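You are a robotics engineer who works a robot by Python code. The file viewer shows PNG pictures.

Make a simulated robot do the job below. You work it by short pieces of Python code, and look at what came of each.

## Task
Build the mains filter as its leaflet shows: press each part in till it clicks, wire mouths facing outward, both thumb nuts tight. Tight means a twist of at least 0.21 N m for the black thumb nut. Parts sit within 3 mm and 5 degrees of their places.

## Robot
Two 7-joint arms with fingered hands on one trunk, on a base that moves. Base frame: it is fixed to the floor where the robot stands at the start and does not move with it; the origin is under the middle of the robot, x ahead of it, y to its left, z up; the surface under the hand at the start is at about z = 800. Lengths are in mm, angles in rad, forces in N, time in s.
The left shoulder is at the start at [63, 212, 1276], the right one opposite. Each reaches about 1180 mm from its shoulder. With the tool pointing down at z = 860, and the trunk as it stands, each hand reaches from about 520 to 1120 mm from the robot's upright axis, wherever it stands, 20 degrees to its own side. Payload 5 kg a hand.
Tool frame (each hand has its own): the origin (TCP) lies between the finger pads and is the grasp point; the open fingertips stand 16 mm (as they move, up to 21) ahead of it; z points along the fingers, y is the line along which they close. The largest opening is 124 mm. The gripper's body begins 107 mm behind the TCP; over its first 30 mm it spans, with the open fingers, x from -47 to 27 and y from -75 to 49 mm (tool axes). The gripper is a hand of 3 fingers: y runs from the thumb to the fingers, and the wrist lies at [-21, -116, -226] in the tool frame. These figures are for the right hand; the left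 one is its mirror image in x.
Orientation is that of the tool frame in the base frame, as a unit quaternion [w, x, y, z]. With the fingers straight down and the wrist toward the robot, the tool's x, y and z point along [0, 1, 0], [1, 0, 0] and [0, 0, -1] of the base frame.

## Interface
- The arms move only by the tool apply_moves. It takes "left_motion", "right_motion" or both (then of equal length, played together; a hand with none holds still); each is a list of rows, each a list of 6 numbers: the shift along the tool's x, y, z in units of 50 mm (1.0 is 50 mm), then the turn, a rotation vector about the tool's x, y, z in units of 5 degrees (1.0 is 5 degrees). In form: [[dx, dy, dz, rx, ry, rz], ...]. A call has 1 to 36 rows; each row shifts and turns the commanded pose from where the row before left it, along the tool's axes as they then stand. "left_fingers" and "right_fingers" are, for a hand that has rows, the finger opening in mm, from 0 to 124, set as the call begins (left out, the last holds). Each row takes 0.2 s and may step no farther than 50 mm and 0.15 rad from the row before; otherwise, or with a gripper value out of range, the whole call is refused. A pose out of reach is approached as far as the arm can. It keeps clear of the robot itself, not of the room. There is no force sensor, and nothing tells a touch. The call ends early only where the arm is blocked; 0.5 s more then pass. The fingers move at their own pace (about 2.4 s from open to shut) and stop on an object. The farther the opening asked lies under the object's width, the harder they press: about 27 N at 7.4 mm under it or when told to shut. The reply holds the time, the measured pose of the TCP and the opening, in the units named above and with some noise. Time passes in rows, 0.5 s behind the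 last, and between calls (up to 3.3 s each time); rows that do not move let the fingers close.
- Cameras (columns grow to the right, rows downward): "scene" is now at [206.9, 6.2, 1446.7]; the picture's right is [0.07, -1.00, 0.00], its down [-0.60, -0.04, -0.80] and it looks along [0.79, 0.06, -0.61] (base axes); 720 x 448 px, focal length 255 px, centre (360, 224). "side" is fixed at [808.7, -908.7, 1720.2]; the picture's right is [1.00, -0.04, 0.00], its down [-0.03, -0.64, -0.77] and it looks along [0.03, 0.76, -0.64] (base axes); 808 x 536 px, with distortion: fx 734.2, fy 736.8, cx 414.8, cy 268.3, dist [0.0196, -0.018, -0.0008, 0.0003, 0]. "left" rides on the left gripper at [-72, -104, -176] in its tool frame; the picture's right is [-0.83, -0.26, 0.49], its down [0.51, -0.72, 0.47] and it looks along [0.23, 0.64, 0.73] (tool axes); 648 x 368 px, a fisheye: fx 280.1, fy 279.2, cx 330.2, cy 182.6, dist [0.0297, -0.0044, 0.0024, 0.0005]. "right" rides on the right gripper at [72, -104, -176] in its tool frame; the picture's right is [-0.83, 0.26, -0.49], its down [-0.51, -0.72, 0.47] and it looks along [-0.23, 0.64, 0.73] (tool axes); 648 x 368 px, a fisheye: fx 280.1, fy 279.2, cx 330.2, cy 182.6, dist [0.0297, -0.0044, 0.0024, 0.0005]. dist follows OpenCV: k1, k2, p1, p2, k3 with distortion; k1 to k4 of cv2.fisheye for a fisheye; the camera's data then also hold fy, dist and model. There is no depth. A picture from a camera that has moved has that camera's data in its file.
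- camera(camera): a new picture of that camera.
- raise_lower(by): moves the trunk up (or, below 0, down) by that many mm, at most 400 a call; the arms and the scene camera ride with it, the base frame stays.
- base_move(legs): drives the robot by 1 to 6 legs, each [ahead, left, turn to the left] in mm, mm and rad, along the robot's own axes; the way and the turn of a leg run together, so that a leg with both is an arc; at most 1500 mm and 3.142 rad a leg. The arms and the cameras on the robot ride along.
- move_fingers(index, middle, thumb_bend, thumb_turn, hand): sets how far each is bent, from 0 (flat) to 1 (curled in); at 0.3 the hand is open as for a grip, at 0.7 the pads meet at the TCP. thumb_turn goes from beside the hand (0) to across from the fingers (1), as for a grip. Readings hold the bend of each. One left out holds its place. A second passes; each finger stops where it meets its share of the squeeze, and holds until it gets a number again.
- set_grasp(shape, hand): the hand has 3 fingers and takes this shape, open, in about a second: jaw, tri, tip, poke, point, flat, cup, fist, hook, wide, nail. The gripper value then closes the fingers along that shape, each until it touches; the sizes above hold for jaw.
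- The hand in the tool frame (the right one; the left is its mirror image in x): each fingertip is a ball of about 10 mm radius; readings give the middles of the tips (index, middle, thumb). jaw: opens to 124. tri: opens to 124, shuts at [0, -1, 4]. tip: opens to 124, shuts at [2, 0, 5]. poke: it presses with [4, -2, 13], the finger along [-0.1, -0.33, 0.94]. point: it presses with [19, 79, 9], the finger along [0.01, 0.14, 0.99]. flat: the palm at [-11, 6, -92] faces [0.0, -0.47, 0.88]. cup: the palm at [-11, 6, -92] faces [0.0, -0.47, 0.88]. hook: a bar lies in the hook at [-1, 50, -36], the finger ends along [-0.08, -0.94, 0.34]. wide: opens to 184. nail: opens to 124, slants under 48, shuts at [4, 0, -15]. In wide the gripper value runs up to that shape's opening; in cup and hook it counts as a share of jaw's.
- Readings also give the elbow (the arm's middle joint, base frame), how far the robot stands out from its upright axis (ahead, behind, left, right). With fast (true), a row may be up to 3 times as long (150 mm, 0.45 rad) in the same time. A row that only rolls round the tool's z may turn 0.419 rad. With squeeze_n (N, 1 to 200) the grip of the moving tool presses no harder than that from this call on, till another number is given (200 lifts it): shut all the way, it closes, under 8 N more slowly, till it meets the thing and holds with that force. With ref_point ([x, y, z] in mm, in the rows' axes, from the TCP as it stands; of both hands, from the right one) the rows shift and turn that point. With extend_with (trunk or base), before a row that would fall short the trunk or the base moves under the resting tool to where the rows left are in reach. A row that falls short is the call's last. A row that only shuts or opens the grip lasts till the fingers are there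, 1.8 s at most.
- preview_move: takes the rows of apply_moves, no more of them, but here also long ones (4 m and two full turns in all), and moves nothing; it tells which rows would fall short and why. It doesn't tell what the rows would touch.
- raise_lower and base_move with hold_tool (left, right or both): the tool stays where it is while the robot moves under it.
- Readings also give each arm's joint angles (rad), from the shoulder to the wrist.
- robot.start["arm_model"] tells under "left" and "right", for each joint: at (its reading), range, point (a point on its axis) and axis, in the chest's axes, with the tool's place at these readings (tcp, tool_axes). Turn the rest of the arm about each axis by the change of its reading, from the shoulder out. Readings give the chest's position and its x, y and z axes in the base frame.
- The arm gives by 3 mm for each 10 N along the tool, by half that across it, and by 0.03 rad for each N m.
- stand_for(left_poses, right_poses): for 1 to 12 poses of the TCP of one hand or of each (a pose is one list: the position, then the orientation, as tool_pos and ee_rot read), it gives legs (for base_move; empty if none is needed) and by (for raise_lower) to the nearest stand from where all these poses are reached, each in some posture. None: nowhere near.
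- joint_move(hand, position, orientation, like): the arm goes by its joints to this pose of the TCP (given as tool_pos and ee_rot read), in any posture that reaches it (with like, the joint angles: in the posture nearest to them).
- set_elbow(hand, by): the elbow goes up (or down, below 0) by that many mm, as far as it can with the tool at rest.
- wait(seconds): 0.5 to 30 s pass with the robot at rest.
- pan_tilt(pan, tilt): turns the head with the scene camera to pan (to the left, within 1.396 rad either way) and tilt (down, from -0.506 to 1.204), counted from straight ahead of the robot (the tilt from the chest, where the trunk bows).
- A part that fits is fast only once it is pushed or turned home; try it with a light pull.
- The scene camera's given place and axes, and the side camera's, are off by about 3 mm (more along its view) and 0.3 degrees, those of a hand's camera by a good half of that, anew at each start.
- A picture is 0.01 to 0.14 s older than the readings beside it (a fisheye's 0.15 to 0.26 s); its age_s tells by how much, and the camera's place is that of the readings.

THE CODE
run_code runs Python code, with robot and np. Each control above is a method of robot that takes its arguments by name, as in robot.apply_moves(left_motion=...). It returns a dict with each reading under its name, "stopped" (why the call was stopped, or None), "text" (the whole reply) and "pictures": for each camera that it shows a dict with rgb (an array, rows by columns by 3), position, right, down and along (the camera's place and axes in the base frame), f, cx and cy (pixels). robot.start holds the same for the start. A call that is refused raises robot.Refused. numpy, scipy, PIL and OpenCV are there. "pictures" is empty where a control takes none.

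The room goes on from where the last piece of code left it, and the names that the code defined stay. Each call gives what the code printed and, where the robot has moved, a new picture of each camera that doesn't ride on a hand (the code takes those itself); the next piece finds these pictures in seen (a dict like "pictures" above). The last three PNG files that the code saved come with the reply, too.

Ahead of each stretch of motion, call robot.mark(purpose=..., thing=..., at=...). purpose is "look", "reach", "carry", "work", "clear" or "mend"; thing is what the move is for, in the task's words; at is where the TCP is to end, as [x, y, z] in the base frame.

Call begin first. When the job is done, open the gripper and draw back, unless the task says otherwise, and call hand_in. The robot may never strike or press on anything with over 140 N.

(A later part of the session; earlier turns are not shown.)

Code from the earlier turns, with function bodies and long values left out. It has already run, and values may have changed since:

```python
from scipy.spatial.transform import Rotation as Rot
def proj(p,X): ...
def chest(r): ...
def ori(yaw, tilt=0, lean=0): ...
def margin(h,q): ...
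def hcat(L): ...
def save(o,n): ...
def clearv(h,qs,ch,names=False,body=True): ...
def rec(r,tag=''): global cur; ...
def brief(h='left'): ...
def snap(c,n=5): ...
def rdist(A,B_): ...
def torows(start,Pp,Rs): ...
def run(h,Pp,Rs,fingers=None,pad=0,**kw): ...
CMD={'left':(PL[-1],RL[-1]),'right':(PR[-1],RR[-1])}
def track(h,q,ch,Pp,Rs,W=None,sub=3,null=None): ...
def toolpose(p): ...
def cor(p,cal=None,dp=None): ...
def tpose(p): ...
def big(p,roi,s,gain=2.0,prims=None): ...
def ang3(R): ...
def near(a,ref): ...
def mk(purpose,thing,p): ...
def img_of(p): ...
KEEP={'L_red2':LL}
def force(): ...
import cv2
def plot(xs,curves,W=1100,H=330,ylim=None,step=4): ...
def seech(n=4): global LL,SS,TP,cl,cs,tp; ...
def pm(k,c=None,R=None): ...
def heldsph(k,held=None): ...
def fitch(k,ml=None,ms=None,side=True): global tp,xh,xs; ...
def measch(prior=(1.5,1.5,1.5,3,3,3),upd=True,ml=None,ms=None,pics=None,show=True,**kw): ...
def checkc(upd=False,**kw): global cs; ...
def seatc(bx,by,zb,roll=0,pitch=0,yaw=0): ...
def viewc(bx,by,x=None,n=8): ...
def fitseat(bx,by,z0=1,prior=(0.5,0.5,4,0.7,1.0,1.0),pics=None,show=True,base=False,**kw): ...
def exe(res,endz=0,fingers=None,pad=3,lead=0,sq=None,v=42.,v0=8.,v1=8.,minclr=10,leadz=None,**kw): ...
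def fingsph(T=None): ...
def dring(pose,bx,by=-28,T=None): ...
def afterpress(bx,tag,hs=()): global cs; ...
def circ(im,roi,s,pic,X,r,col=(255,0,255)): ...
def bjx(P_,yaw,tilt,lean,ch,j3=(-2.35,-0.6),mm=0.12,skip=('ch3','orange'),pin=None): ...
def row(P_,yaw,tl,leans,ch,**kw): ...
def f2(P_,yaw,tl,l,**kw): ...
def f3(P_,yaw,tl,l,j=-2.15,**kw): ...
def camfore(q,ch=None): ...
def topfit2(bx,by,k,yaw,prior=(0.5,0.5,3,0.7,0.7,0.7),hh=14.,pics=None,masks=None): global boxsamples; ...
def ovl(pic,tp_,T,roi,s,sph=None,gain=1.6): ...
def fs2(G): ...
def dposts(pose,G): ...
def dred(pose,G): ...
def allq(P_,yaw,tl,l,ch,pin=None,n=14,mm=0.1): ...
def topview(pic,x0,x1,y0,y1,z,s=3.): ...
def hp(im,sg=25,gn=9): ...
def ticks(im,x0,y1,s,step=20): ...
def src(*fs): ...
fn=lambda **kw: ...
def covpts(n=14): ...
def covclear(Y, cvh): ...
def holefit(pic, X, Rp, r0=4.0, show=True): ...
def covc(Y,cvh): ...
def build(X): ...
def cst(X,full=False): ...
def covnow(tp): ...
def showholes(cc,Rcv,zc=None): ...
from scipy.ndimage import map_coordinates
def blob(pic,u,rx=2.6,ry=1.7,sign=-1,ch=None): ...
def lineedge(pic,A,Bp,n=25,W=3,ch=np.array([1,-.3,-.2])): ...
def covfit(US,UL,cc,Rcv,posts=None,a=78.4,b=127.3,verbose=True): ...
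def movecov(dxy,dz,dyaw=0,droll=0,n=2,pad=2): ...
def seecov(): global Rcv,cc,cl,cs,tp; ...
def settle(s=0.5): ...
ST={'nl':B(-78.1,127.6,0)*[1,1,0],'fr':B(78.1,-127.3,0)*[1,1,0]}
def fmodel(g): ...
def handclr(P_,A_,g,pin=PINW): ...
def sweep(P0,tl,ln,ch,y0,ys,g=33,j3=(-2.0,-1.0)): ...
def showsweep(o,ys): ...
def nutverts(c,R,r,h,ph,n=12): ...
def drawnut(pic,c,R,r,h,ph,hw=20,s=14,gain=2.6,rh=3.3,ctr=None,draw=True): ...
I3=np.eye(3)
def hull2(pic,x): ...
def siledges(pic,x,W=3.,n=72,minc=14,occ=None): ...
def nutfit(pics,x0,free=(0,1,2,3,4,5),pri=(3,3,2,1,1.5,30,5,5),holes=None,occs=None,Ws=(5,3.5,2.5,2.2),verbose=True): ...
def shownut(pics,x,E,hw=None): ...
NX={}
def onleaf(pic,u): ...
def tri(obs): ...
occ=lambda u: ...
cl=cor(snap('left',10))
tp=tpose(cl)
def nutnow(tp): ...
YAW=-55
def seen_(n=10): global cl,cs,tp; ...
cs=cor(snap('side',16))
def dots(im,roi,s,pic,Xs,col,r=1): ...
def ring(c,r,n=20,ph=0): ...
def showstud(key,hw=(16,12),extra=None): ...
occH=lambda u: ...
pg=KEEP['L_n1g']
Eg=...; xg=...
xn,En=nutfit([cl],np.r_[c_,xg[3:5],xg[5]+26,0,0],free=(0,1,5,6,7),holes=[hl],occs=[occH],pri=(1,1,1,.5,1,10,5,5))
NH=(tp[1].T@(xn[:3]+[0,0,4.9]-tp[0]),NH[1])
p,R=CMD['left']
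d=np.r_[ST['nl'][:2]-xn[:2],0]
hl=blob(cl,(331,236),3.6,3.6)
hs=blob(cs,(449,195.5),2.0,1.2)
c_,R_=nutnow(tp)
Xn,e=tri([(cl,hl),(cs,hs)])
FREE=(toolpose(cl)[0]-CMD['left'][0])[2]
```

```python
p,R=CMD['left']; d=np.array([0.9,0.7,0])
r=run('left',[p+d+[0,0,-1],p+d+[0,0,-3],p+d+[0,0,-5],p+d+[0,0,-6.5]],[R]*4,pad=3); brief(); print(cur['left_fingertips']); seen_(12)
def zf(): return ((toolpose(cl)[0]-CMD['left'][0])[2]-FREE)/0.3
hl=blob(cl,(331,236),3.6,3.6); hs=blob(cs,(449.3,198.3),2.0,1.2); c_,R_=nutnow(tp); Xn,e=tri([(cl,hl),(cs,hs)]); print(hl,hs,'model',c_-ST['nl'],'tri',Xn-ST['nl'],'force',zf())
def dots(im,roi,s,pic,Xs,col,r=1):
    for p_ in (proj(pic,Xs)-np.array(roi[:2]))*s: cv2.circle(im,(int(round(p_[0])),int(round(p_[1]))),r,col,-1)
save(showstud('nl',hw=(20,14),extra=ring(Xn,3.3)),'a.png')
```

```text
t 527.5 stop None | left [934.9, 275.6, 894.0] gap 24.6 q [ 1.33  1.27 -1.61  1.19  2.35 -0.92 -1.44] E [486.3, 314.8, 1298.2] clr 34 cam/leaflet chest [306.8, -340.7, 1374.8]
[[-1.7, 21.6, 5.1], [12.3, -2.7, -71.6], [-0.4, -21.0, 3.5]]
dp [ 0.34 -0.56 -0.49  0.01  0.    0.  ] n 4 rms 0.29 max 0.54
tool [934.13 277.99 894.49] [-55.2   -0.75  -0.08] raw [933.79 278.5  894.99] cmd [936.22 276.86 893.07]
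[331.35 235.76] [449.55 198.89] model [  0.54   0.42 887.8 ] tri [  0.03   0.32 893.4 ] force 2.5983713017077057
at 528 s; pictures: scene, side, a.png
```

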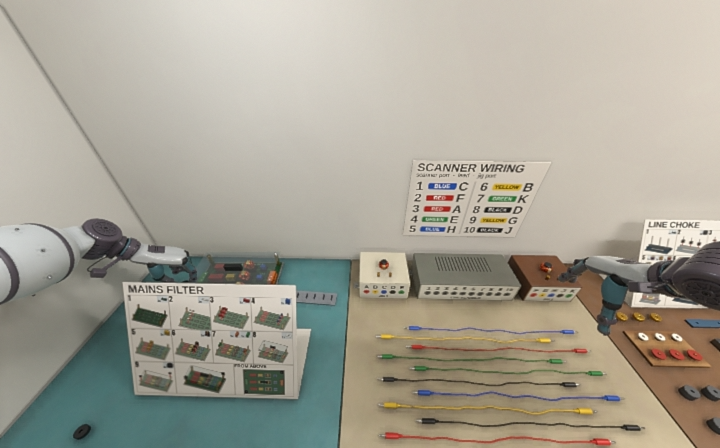

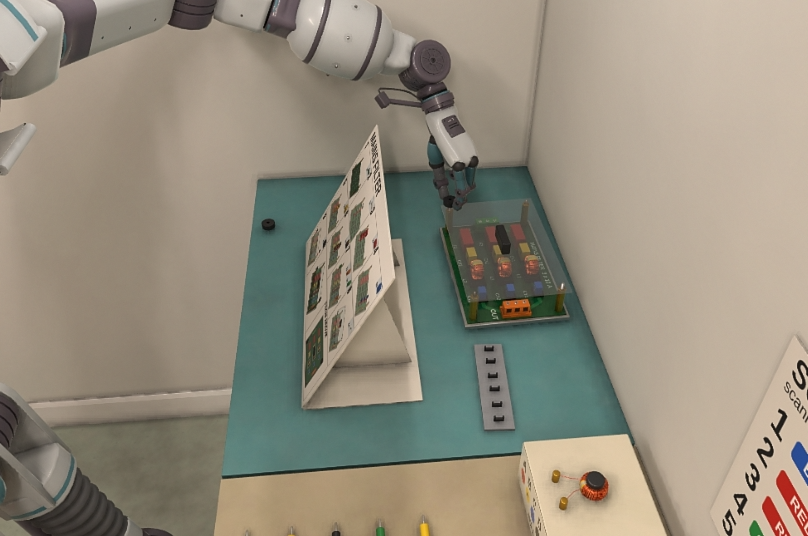

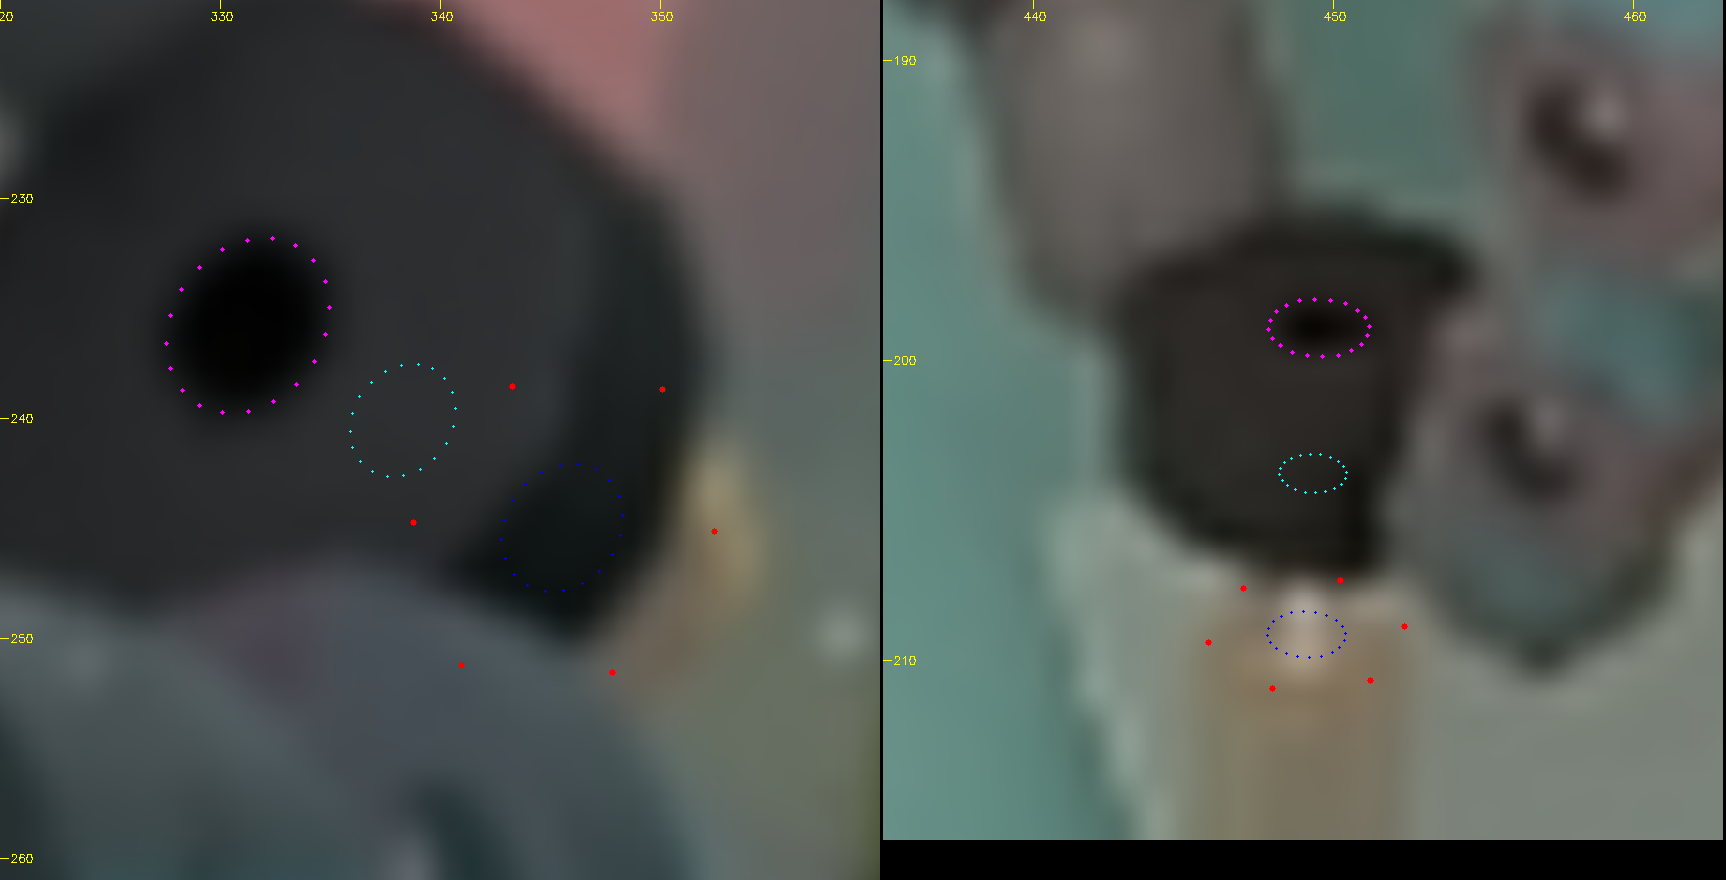

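```python
p,R=CMD['left']; zprev=tp[0][2]
r=run('left',[p+[0,0,-1.3],p+[0,0,-2.5]],[R]*2,pad=3); brief(); print(cur['left_fingertips']); seen_(12)
hl=blob(cl,(331,236),3.6,3.6); hs=blob(cs,(449.3,199.5),2.0,1.2); c_,R_=nutnow(tp); Xn,e=tri([(cl,hl),(cs,hs)]); print(hl,hs,'model',c_-ST['nl'],'tri',Xn-ST['nl'],'force',zf(),'moved',tp[0][2]-zprev)
save(showstud('nl',hw=(20,14),extra=ring(Xn,3.3)),'a.png')
```

```text
t 528.6 stop None | left [934.6, 277.5, 890.5] gap 24.8 q [ 1.33  1.26 -1.6   1.19  2.35 -0.92 -1.45] E [484.2, 315.6, 1297.4] clr 34 cam/leaflet chest [306.9, -340.6, 1374.8]
[[-1.7, 21.6, 5.1], [12.3, -2.7, -71.6], [-0.4, -21.0, 3.5]]
dp [ 0.85 -1.66  0.79 -0.05 -0.02  0.01] n 4 rms 0.42 max 0.92
tool [934.6  277.38 891.19] [-55.29  -0.81  -0.09] raw [933.68 279.16 890.32] cmd [936.22 276.86 890.57]
[331.63 236.16] [449.38 199.8 ] model [  1.02  -0.19 884.5 ] tri [ -0.36   0.33 891.11] force -4.631320145180477 moved -3.2997629028456004
at 529 s; pictures: scene, side, a.png
```

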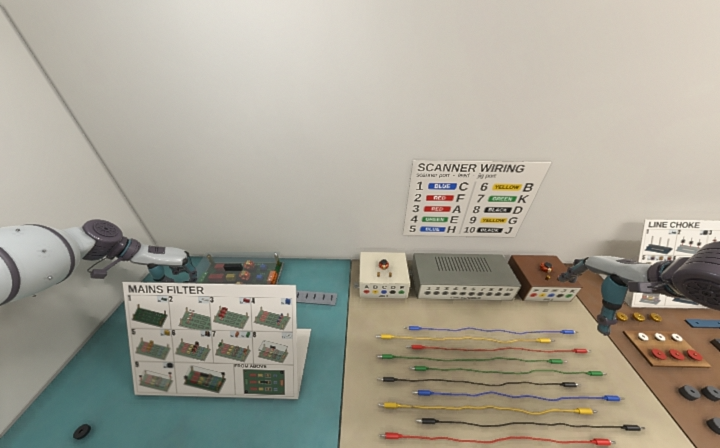

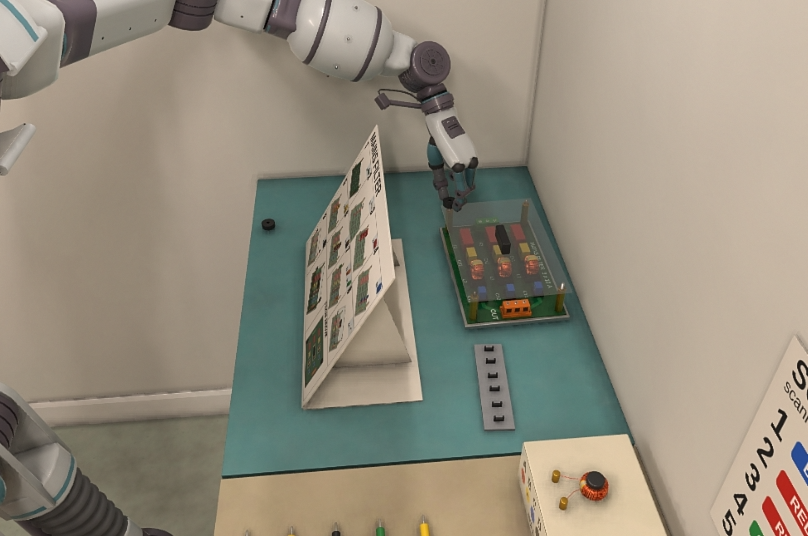

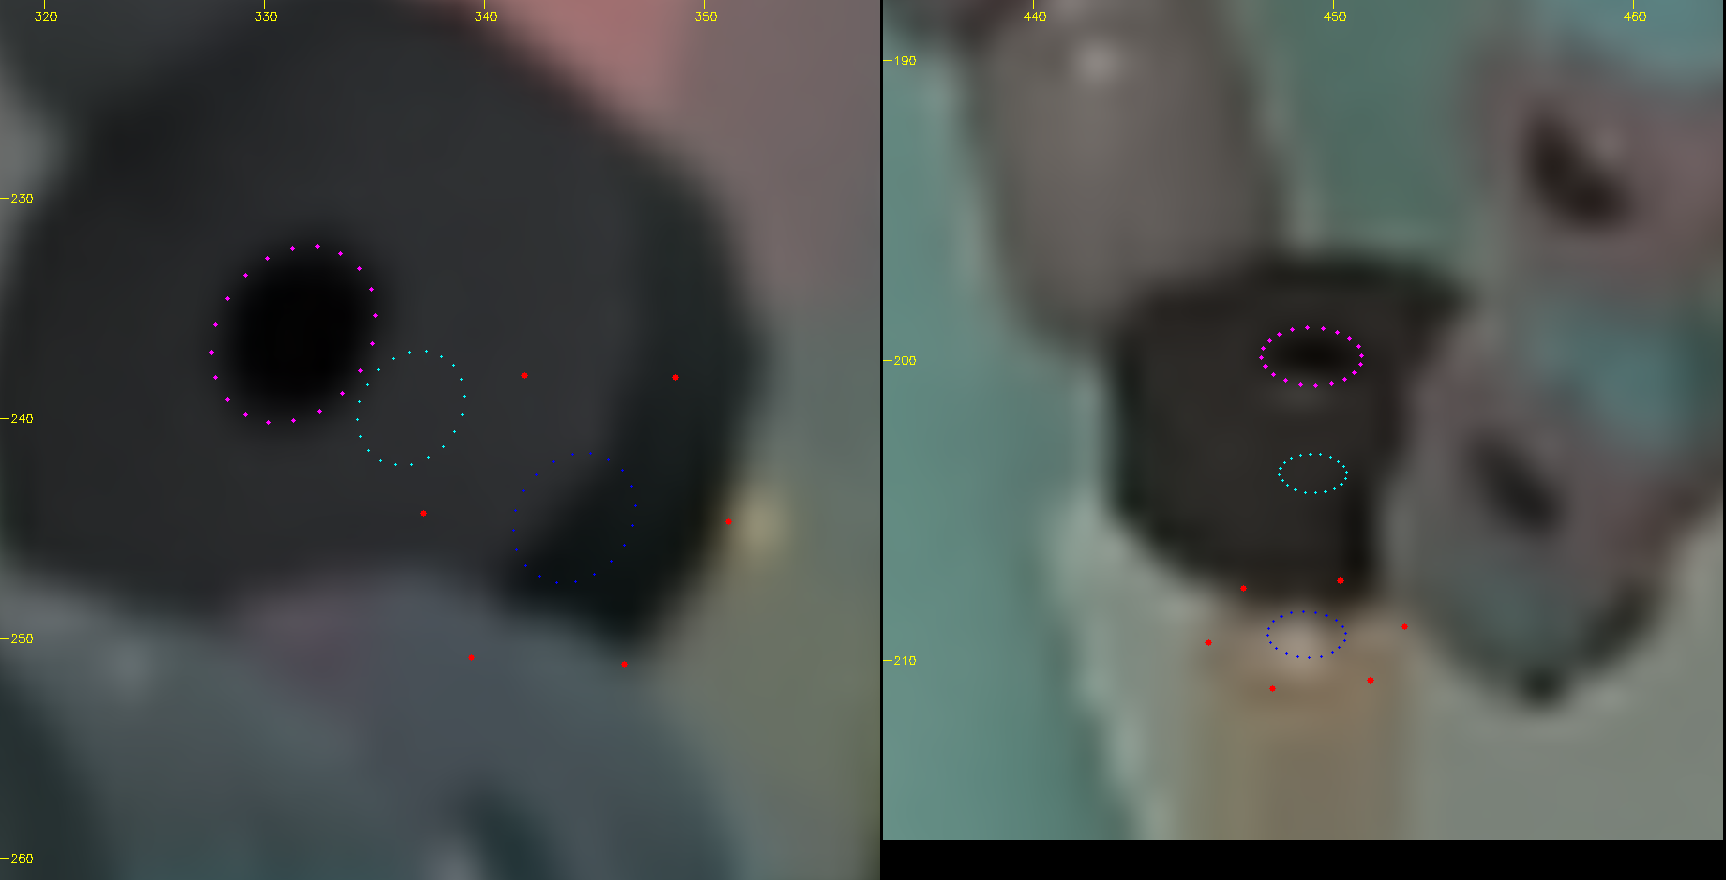

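```python
p,R=CMD['left']; zprev=tp[0][2]; hs0=hs
r=run('left',[p+[-0.2,0,-1.3],p+[-0.3,0,-2.5]],[R]*2,pad=3); brief(); print(cur['left_fingertips']); seen_(12)
hl=blob(cl,(331,236),3.6,3.6); hs=blob(cs,hs+[0,0.4],2.0,1.2); c_,R_=nutnow(tp); Xn,e=tri([(cl,hl),(cs,hs)]); print(hl,hs,'model',c_-ST['nl'],'tri',Xn-ST['nl'],'force',zf(),'moved',tp[0][2]-zprev,'nut moved',-(hs-hs0)[1]/0.385)
save(showstud('nl',hw=(20,14),extra=ring(Xn,3.3)),'a.png')
```

```text
t 529.7 stop None | left [934.1, 277.6, 889.9] gap 24.8 q [ 1.32  1.26 -1.6   1.19  2.35 -0.92 -1.45] E [484.2, 315.6, 1297.4] clr 33 cam/leaflet chest [306.6, -341.0, 1374.9]
[[-1.7, 21.6, 5.1], [12.3, -2.7, -71.6], [-0.4, -21.0, 3.5]]
dp [ 1.29  0.49  0.23  0.01 -0.02 -0.03] n 4 rms 0.41 max 0.90
tool [933.32 278.12 891.65] [-55.18  -0.74  -0.13] raw [932.   277.65 891.4 ] cmd [935.92 276.86 888.07]
[330.74 235.95] [449.44 199.81] model [ -0.26   0.55 884.97] tri [ -0.23   0.75 890.79] force 7.303956433094451 moved 0.4674504733803815 nut moved -0.005142663467740459
at 530 s; pictures: scene, side, a.png
```

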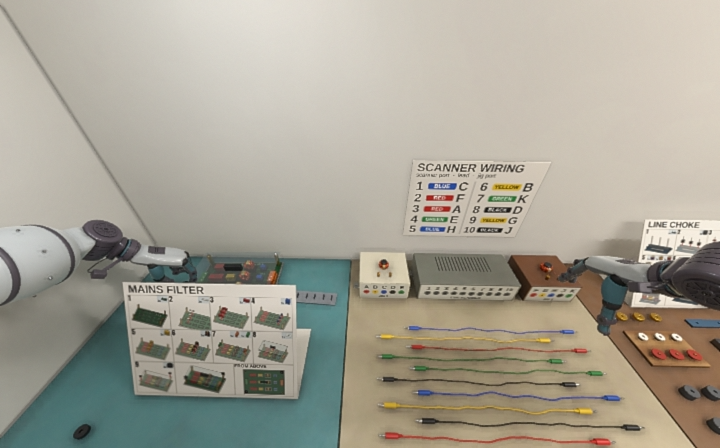

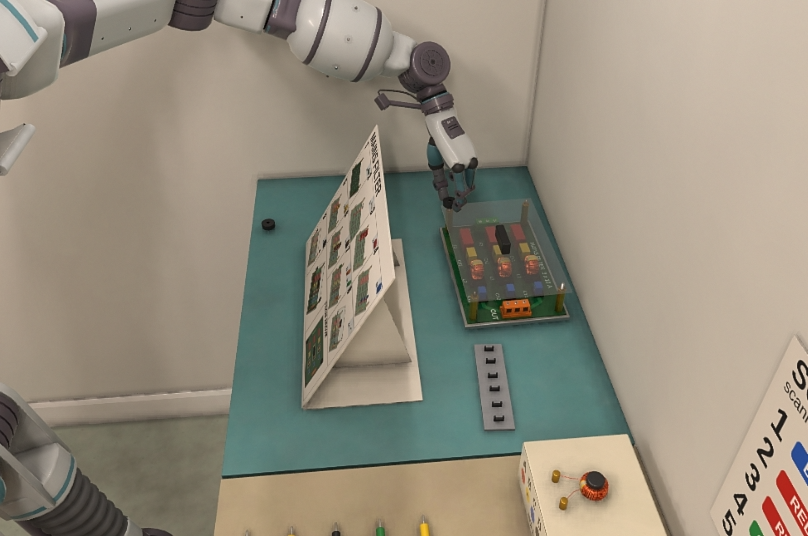

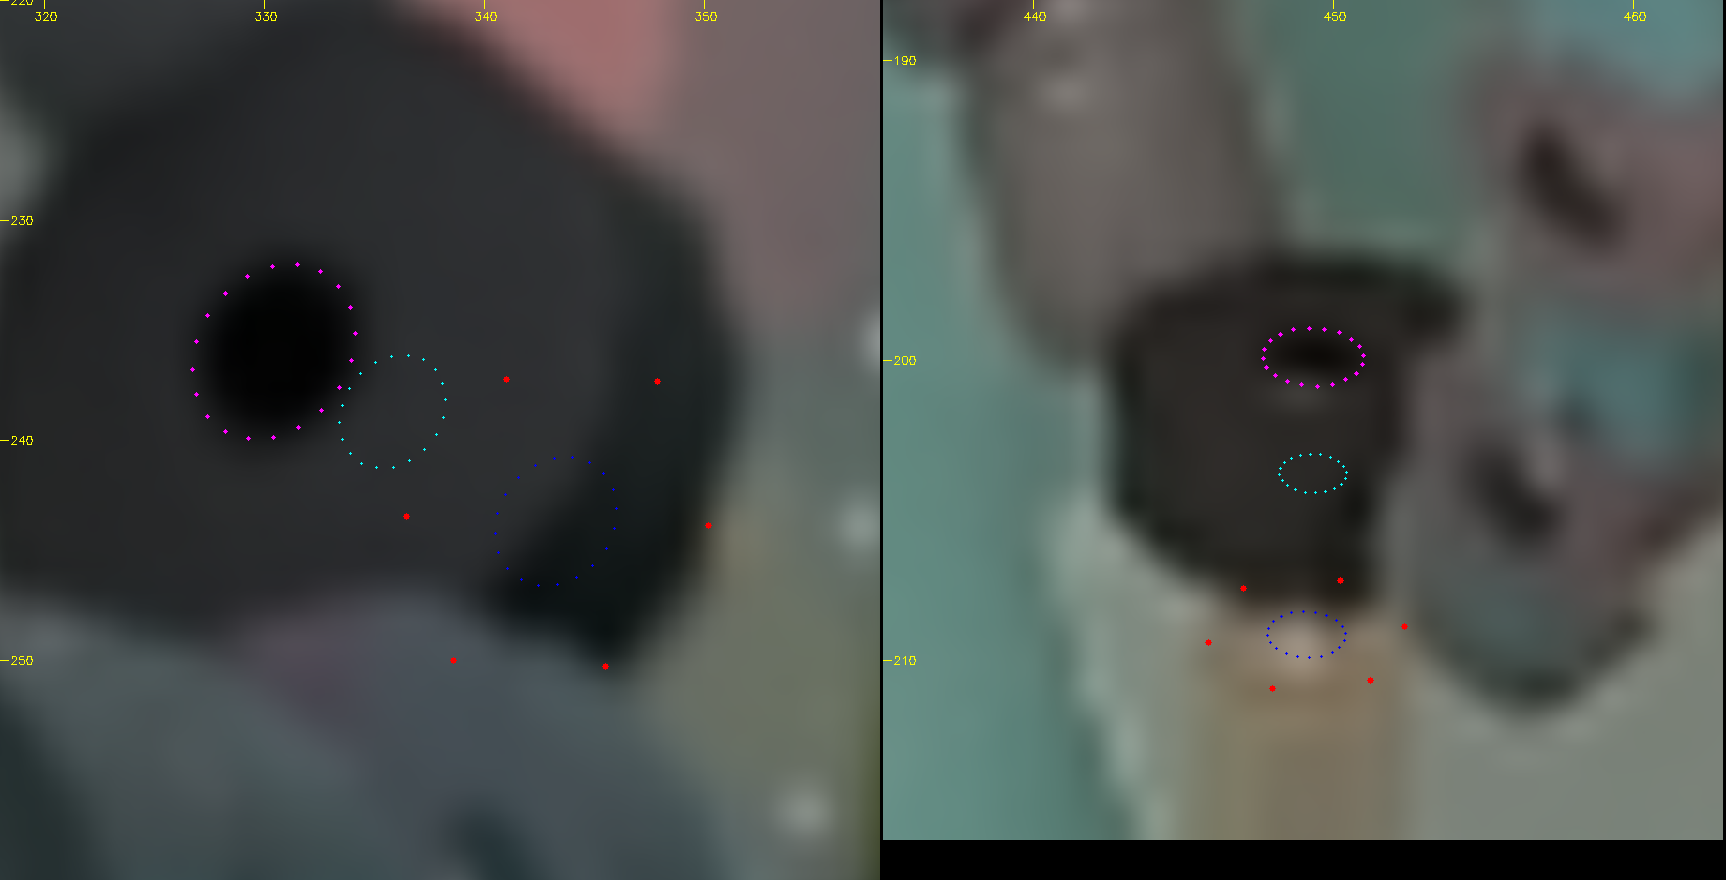

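```python
def arc(A,pin,a0,a1,z0,z1,step=8.2,dA=(0,0),ease=True):
    a0=np.array(a0,float); a1=np.array(a1,float); tot=np.degrees(rdist(ori(*a0),ori(*a1))); n=max(1,int(np.ceil(tot/step+(1 if ease else 0))))
    w=np.ones(n); 
    if ease and n>2: w[0]=w[-1]=0.5
    f=np.cumsum(w)/w.sum(); Rs=[ori(*(a0+(a1-a0)*t)) for t in f]
    Pp=[np.r_[np.array(A[:2])+np.array(dA)*t,z0+(z1-z0)*t]-R@pin for t,R in zip(f,Rs)]
    return Pp,Rs
def chk(Pp,Rs,g=26):
    ch=chest(cur); qs=track('left',cur['left_joint angles'],ch,np.array(Pp),np.array(Rs)); c,nm=clearv('left',qs,ch,True); mg=margin('left',qs)
    A_=np.array([near(ang3(R),YAW) for R in Rs]); hc,_=handclr(np.array(Pp),A_,g)
    print('rows',len(Pp),'clr %.0f %s fingers %.0f margin %.2f'%(c.min(),nm[c.argmin()],hc.min(),mg.min()),qs[-1]); return min(c.min(),hc.min()),mg.min()
p,R=CMD['left']; a0=near(ang3(R),YAW); pin=NH[0].copy(); A=p+R@pin; print(a0,A,A-ST['nl'])
Pp,Rs=arc(A,pin,a0,[-150,a0[1],a0[2]],A[2]+0.8,A[2]+0.3,dA=(-0.7,0)); c,m=chk(Pp,Rs); assert c>15 and m>0.1
print(robot.preview_move(left_motion=torows(CMD['left'],Pp,Rs))['text'][:200])
KEEP['L_t0']=cl; KEEP['S_t0']=cs
mk('work','thumb nut',Pp[-1])
r=run('left',Pp,Rs,pad=3); YAW=-150; brief(); print(cur['left_fingertips']); seen_(12)
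hl=blob(cl,(331,236),3.6,3.6); hs=blob(cs,hs+[0,0.2],2.0,1.2); c_,R_=nutnow(tp); Xn,e=tri([(cl,hl),(cs,hs)]); print(hl,hs,'model',c_-ST['nl'],'tri',Xn-ST['nl'],'force',zf())
save(showstud('nl',hw=(22,16),extra=ring(Xn,3.3)),'a.png'); save(big(cl,(0,0,648,368),2,gain=1.5),'b.png')
```

```text
[-55.    -1.03   0.37] [935.1  274.71 886.3 ] [  2.32  -0.77 886.3 ]
rows 13 clr 43 cam/leaflet fingers 110 margin 0.19 [ 1.45  0.85 -1.74  0.7   1.96 -1.82 -2.81]
every row is in reach
left fingertips at the last pose, as now bent (base frame): [[915.0, 266.0, 885.0], [944.0, 266.0, 960.0], [952.0, 286.0, 886.0]]
t 533.0 stop None | left [934.1, 274.7, 889.6] gap 24.7 q [ 1.47  0.87 -1.73  0.74  1.96 -1.81 -2.79] E [649.0, 218.3, 1273.7] clr 48 wrist/Bwall chest [307.4, -340.3, 1371.7]
[[-1.6, 21.7, 4.5], [12.3, -2.7, -71.6], [-0.4, -21.0, 3.5]]
dp [-0.67 -0.29 -0.21 -0.04  0.02 -0.05] n 7 rms 0.32 max 0.92
tool [935.03 275.15 890.91] [-149.92   -0.85    0.19] raw [935.85 275.51 891.03] cmd [936.46 273.7  888.37]
[329.56 236.15] [449.21 199.65] model [  0.22   0.68 884.24] tri [  0.25   0.69 891.16] force 5.080713314046458
at 533 s; pictures: scene, side, a.png, b.png
```

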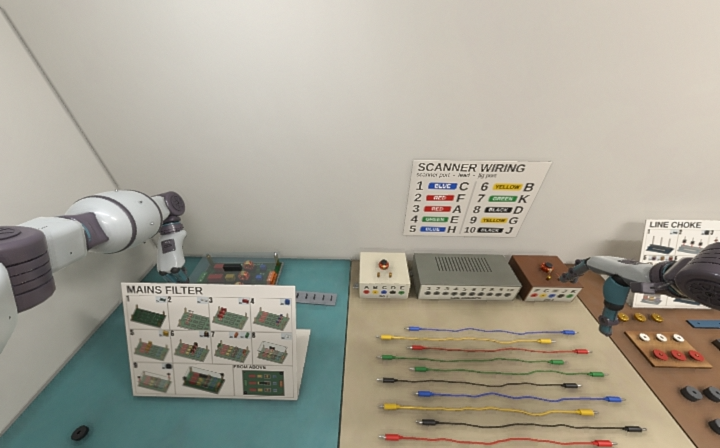

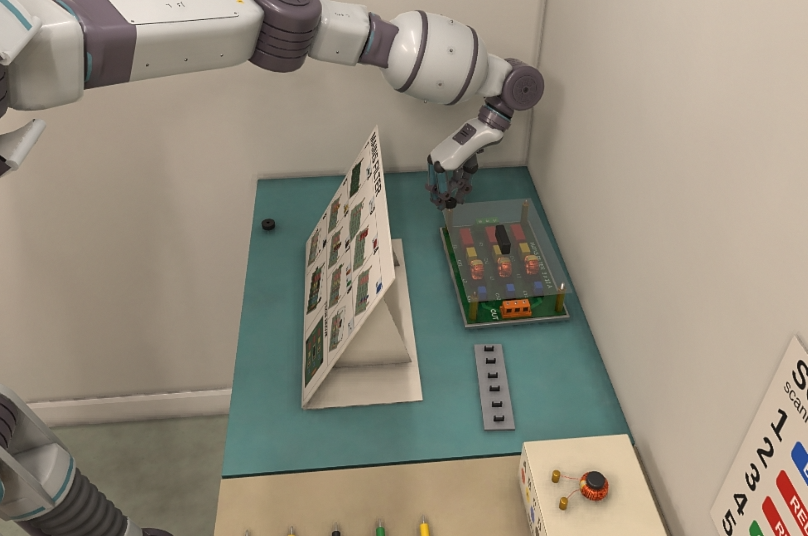

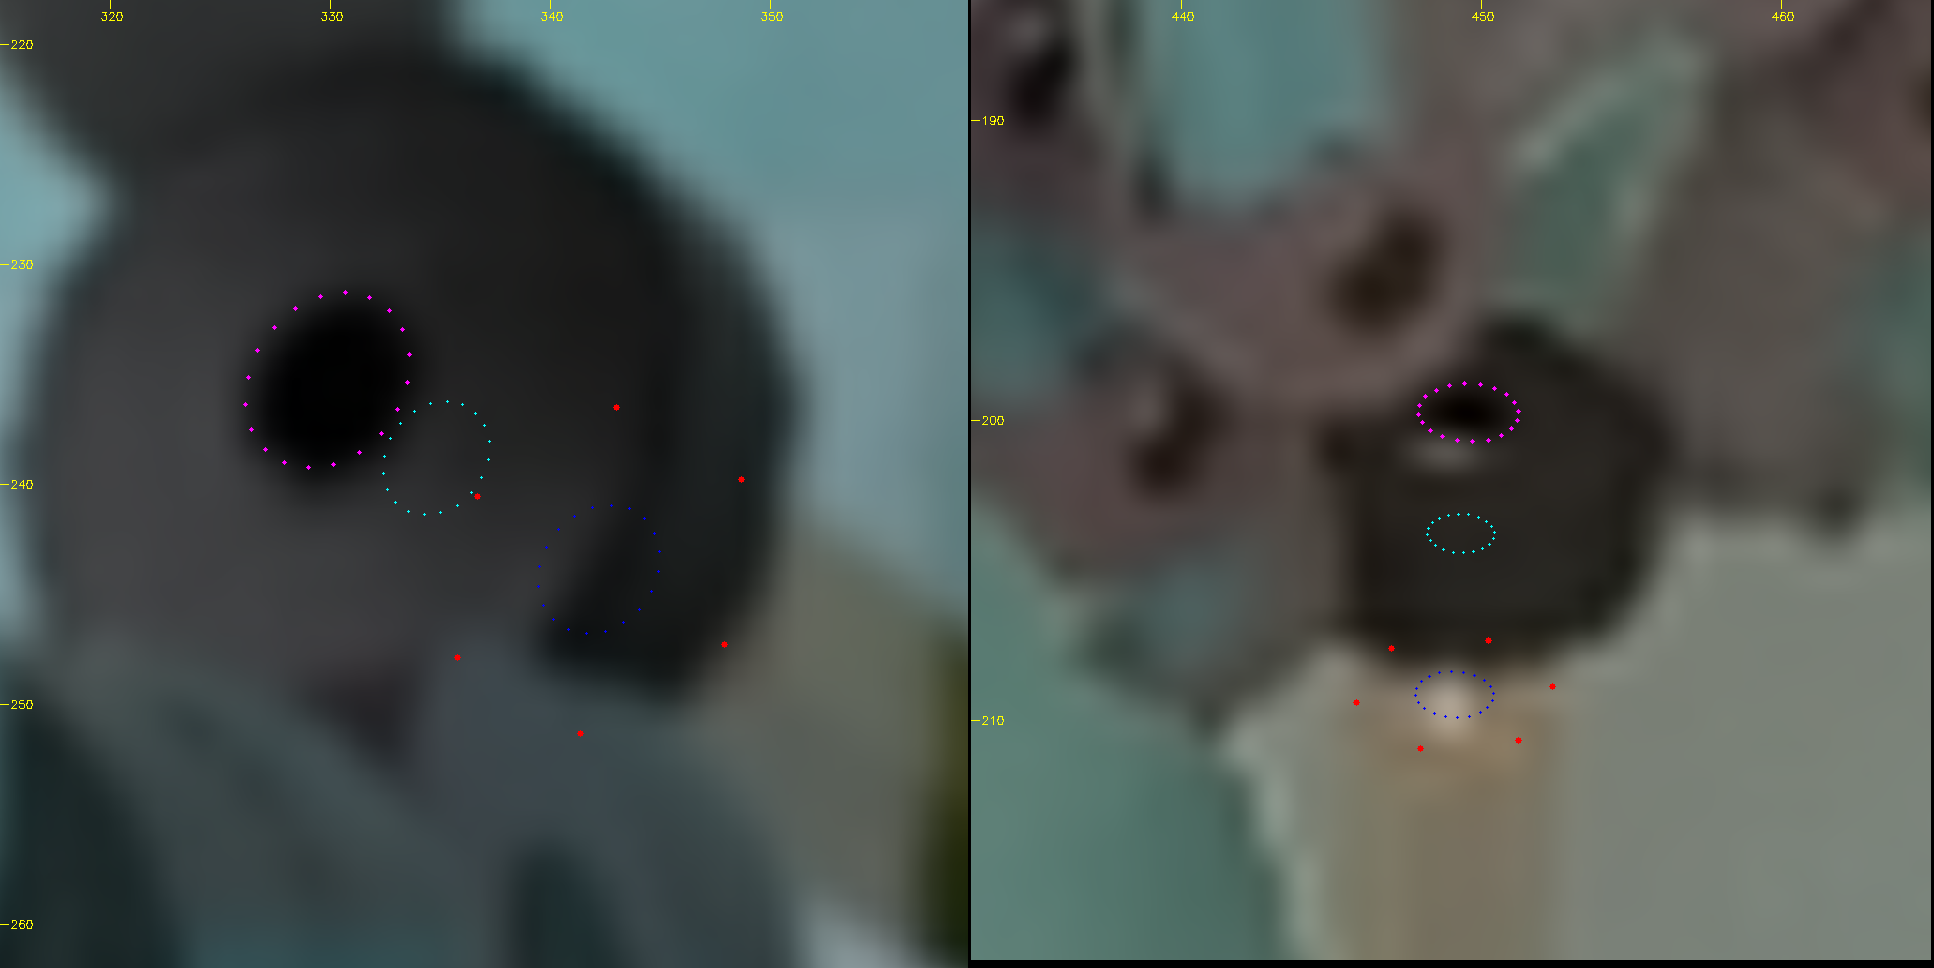

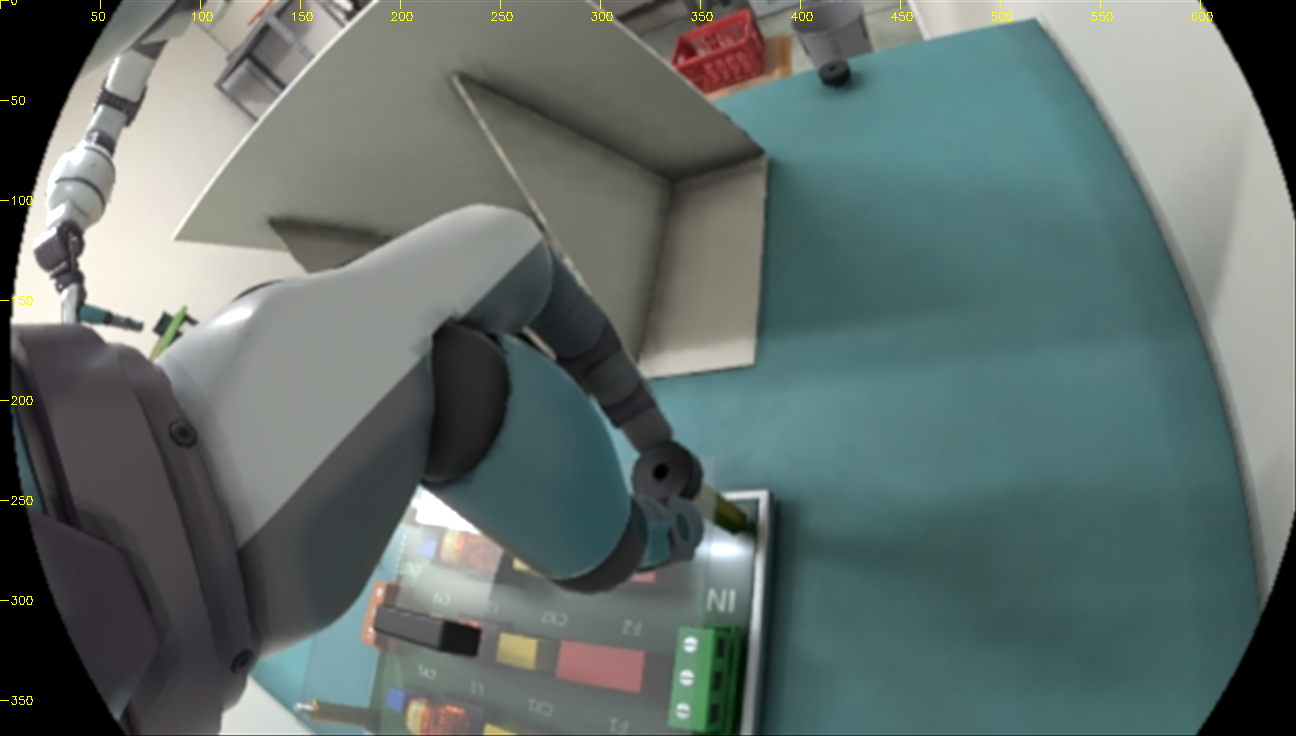

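```python
KEEP['L_t1']=cl; KEEP['S_t1']=cs
x=NX['nut2']
save(hcat([drawnut(cl,x[:3],I3,13.6,9.8,5,hw=16,s=22,gain=2.0,draw=d) for d in(False,True)]),'a.png')
def nutv(pic,u0=449.3,rng=(204.5,210)):
    g=img_of(pic).astype(float)@[.3,.59,.11]; v=np.arange(*rng,.1); out=[]
    for du in(-1.5,0,1.5):
        pr=map_coordinates(g,[v,np.full_like(v,u0+du)],order=3); lo=pr[:12].mean(); hi=pr[-12:].mean(); i=np.argmax(pr>(lo+hi)/2); out.append(v[i-1]+.1*((lo+hi)/2-pr[i-1])/(pr[i]-pr[i-1]))
    return np.array(out)
print(nutv(KEEP['S_t0']),nutv(KEEP['S_t1']))
def imshift(a,b,roi):
    A=(img_of(a).astype(np.float32)@np.float32([.3,.59,.11]))[roi[1]:roi[3],roi[0]:roi[2]]; Bm=(img_of(b).astype(np.float32)@np.float32([.3,.59,.11]))[roi[1]:roi[3],roi[0]:roi[2]]
    w=np.eye(2,3,dtype=np.float32); cv2.findTransformECC(A,Bm,w,cv2.MOTION_TRANSLATION,(3,100,1e-6),None,1); return w[:,2]
for kk in('S_t0','S_t1'): print(kk,imshift(KEEP['S_n1'],KEEP[kk],(440,222,580,335)),imshift(KEEP['S_n1'],KEEP[kk],(440,222,480,250)),imshift(KEEP['S_n1'],KEEP[kk],(520,275,580,330)))
```

```text
[208.46 208.46 208.35] [208.43 208.42 208.34]
S_t0 [-0.01  0.01] [-0.02 -0.03] [ 0.02 -0.  ]
S_t1 [-0.02  0.04] [-0.    0.07] [0.02 0.  ]
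at 533 s; pictures: a.png
```

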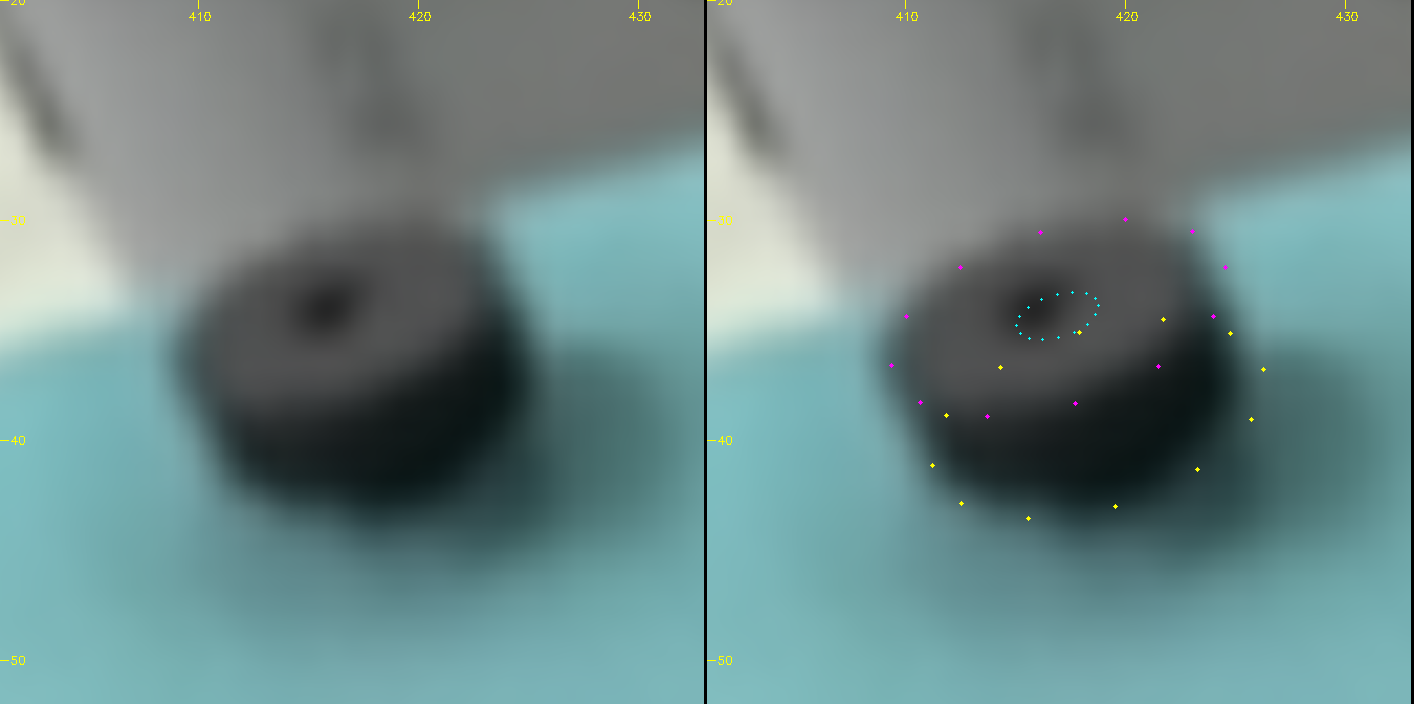

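```python
PINN=np.array([-1.2,0.4,4.2])
def offs(key,yaw):  # aim minus real place of the axis, by heading
    return np.array([np.interp(yaw,OFF[key][0],OFF[key][k]) for k in(1,2)])
OFF={'nl':([-150,-55],[1.4,2.2],[-1.3,-0.8])}
def stroke(key,a1,z0,z1,lead=(),fingers=None,pad=0,sq=None,minc=14,g=26,step=8.2):
    global YAW
    p,R=CMD['left']; a0=near(ang3(R),YAW); A0=p+R@PINN; A1=ST[key][:2]+offs(key,a1[0]); Aa=ST[key][:2]+offs(key,a0[0])
    Pp,Rs=arc(Aa,PINN,a0,a1,z0,z1,dA=A1-Aa,step=step); 
    Pp=[np.r_[A0[:2]+(Aa-A0[:2])*(i+1)/len(lead),z]-R@PINN for i,z in enumerate(lead)]+Pp; Rs=[R]*len(lead)+Rs
    c,m=chk(Pp,Rs,g); assert c>minc and m>0.09
    r=run('left',Pp,Rs,fingers,pad,**({} if sq is None else {'squeeze_n':sq})); YAW=a1[0]; return r
def pinz(): p,R=CMD['left']; return (p+R@PINN)[2]
print(pinz())
ZG=884.8
mk('work','thumb nut',ST['nl']+[0,0,890])
r=stroke('nl',(-40,-1,10),ZG+0.3,ZG+0.3,lead=(ZG,ZG+0.3),fingers=36,pad=2,g=36); brief(); print(cur['left_fingertips']); seen_(10)
hl=blob(cl,(331,236),3.6,3.6); hs=blob(cs,(449.4,199.8),2.0,1.2); Xn,e=tri([(cl,hl),(cs,hs)]); print(hl,hs,'tri',Xn-ST['nl'],'pin',tp[0]+tp[1]@PINN-ST['nl'],nutv(cs))
save(showstud('nl',hw=(26,18),extra=ring(Xn,3.3)),'a.png')
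```

```text
884.1824774680064
rows 17 clr 31 cam/leaflet fingers 106 margin 0.19 [ 1.32  1.26 -1.6   1.15  2.4  -0.9  -1.19]
t 538.0 stop None | left [934.2, 277.5, 891.4] gap 35.8 q [ 1.31  1.26 -1.59  1.15  2.4  -0.9  -1.19] E [485.6, 313.9, 1295.4] clr 31 cam/leaflet chest [306.2, -340.7, 1372.8]
[[-1.3, 28.3, 4.9], [12.8, -3.2, -57.1], [0.1, -27.6, 3.4]]
too few landmarks ['tCX2']
tool [933.06 276.71 892.39] [-40.15  -0.93   9.88] raw [933.06 276.71 892.39] cmd [935.84 276.44 889.02]
[331.57 237.55] [449.36 199.82] tri [ -0.74  -0.2  891.27] pin [ -0.58  -0.52 888.47] [208.45 208.46 208.39]
at 538 s; pictures: scene, side
```

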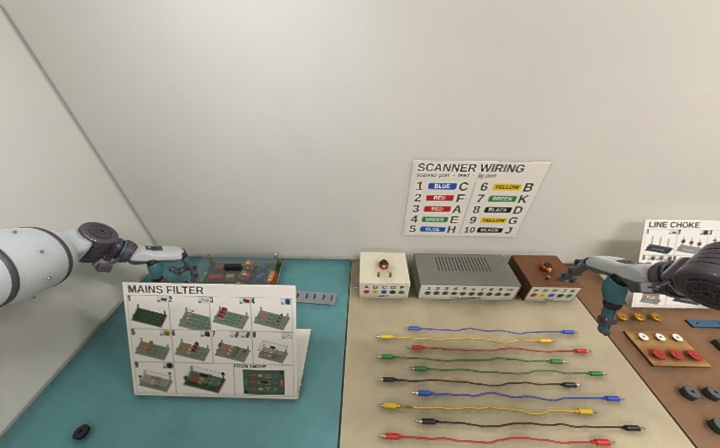

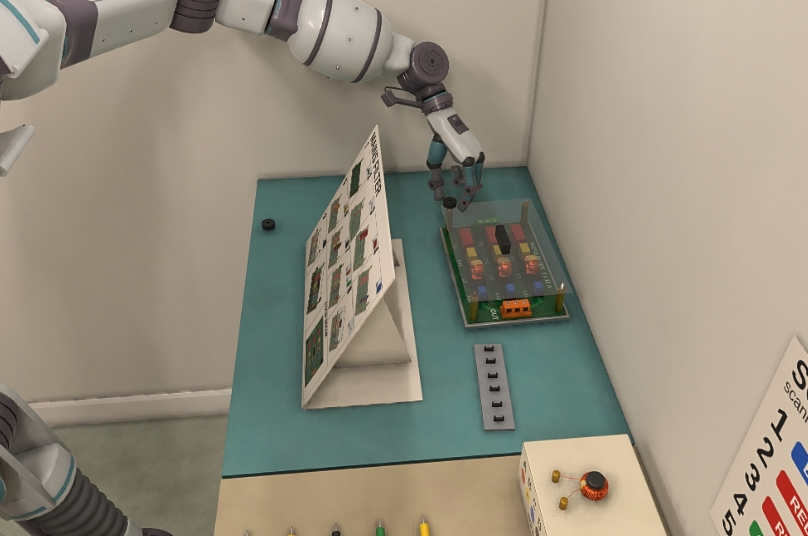

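```python
save(showstud('nl',hw=(20,13),extra=ring(Xn,3.3)),'a.png'); KEEP['S_o1']=cs; KEEP['L_o1']=cl
OFF['nl']=([-160,-55,-40],[1.3,2.2,2.5],[-1.4,-0.8,-0.6])
ZG=883.0
r=stroke('nl',(-160,-1,10),ZG-1.5,ZG-1.2,lead=(ZG,ZG,ZG-0.7),fingers=12,pad=3); brief(); print(cur['left_fingertips']); seen_(10)
hl=blob(cl,(331,236),3.6,3.6); hs=blob(cs,(449.4,199.8),2.0,1.2); Xn,e=tri([(cl,hl),(cs,hs)]); print(hl,hs,'tri',Xn-ST['nl'],'pin',tp[0]+tp[1]@PINN-ST['nl'],nutv(cs))
save(showstud('nl',hw=(20,13),extra=ring(Xn,3.3)),'b.png')
```

```text
rows 19 clr 29 wrist/Bwall fingers 107 margin 0.17 [ 1.5   0.81 -1.84  0.78  1.82 -1.83 -2.8 ]
t 542.5 stop None | left [932.6, 273.2, 887.4] gap 25.8 q [ 1.5   0.82 -1.83  0.79  1.81 -1.83 -2.79] E [665.4, 201.3, 1278.1] clr 37 wrist/Bwall chest [305.8, -341.0, 1373.0]
[[-2.5, 20.4, 5.2], [13.2, -3.2, -69.8], [0.3, -22.3, 3.0]]
too few landmarks ['tCX2']
tool [934.05 273.62 888.36] [-160.     -0.96   10.3 ] raw [934.05 273.62 888.36] cmd [935.17 272.44 885.72]
[329.92 236.15] [449.44 200.02] tri [  0.47   0.27 890.5 ] pin [  0.18  -0.2  884.45] [208.6  208.52 208.39]
at 543 s; pictures: scene, side, a.png, b.png
```

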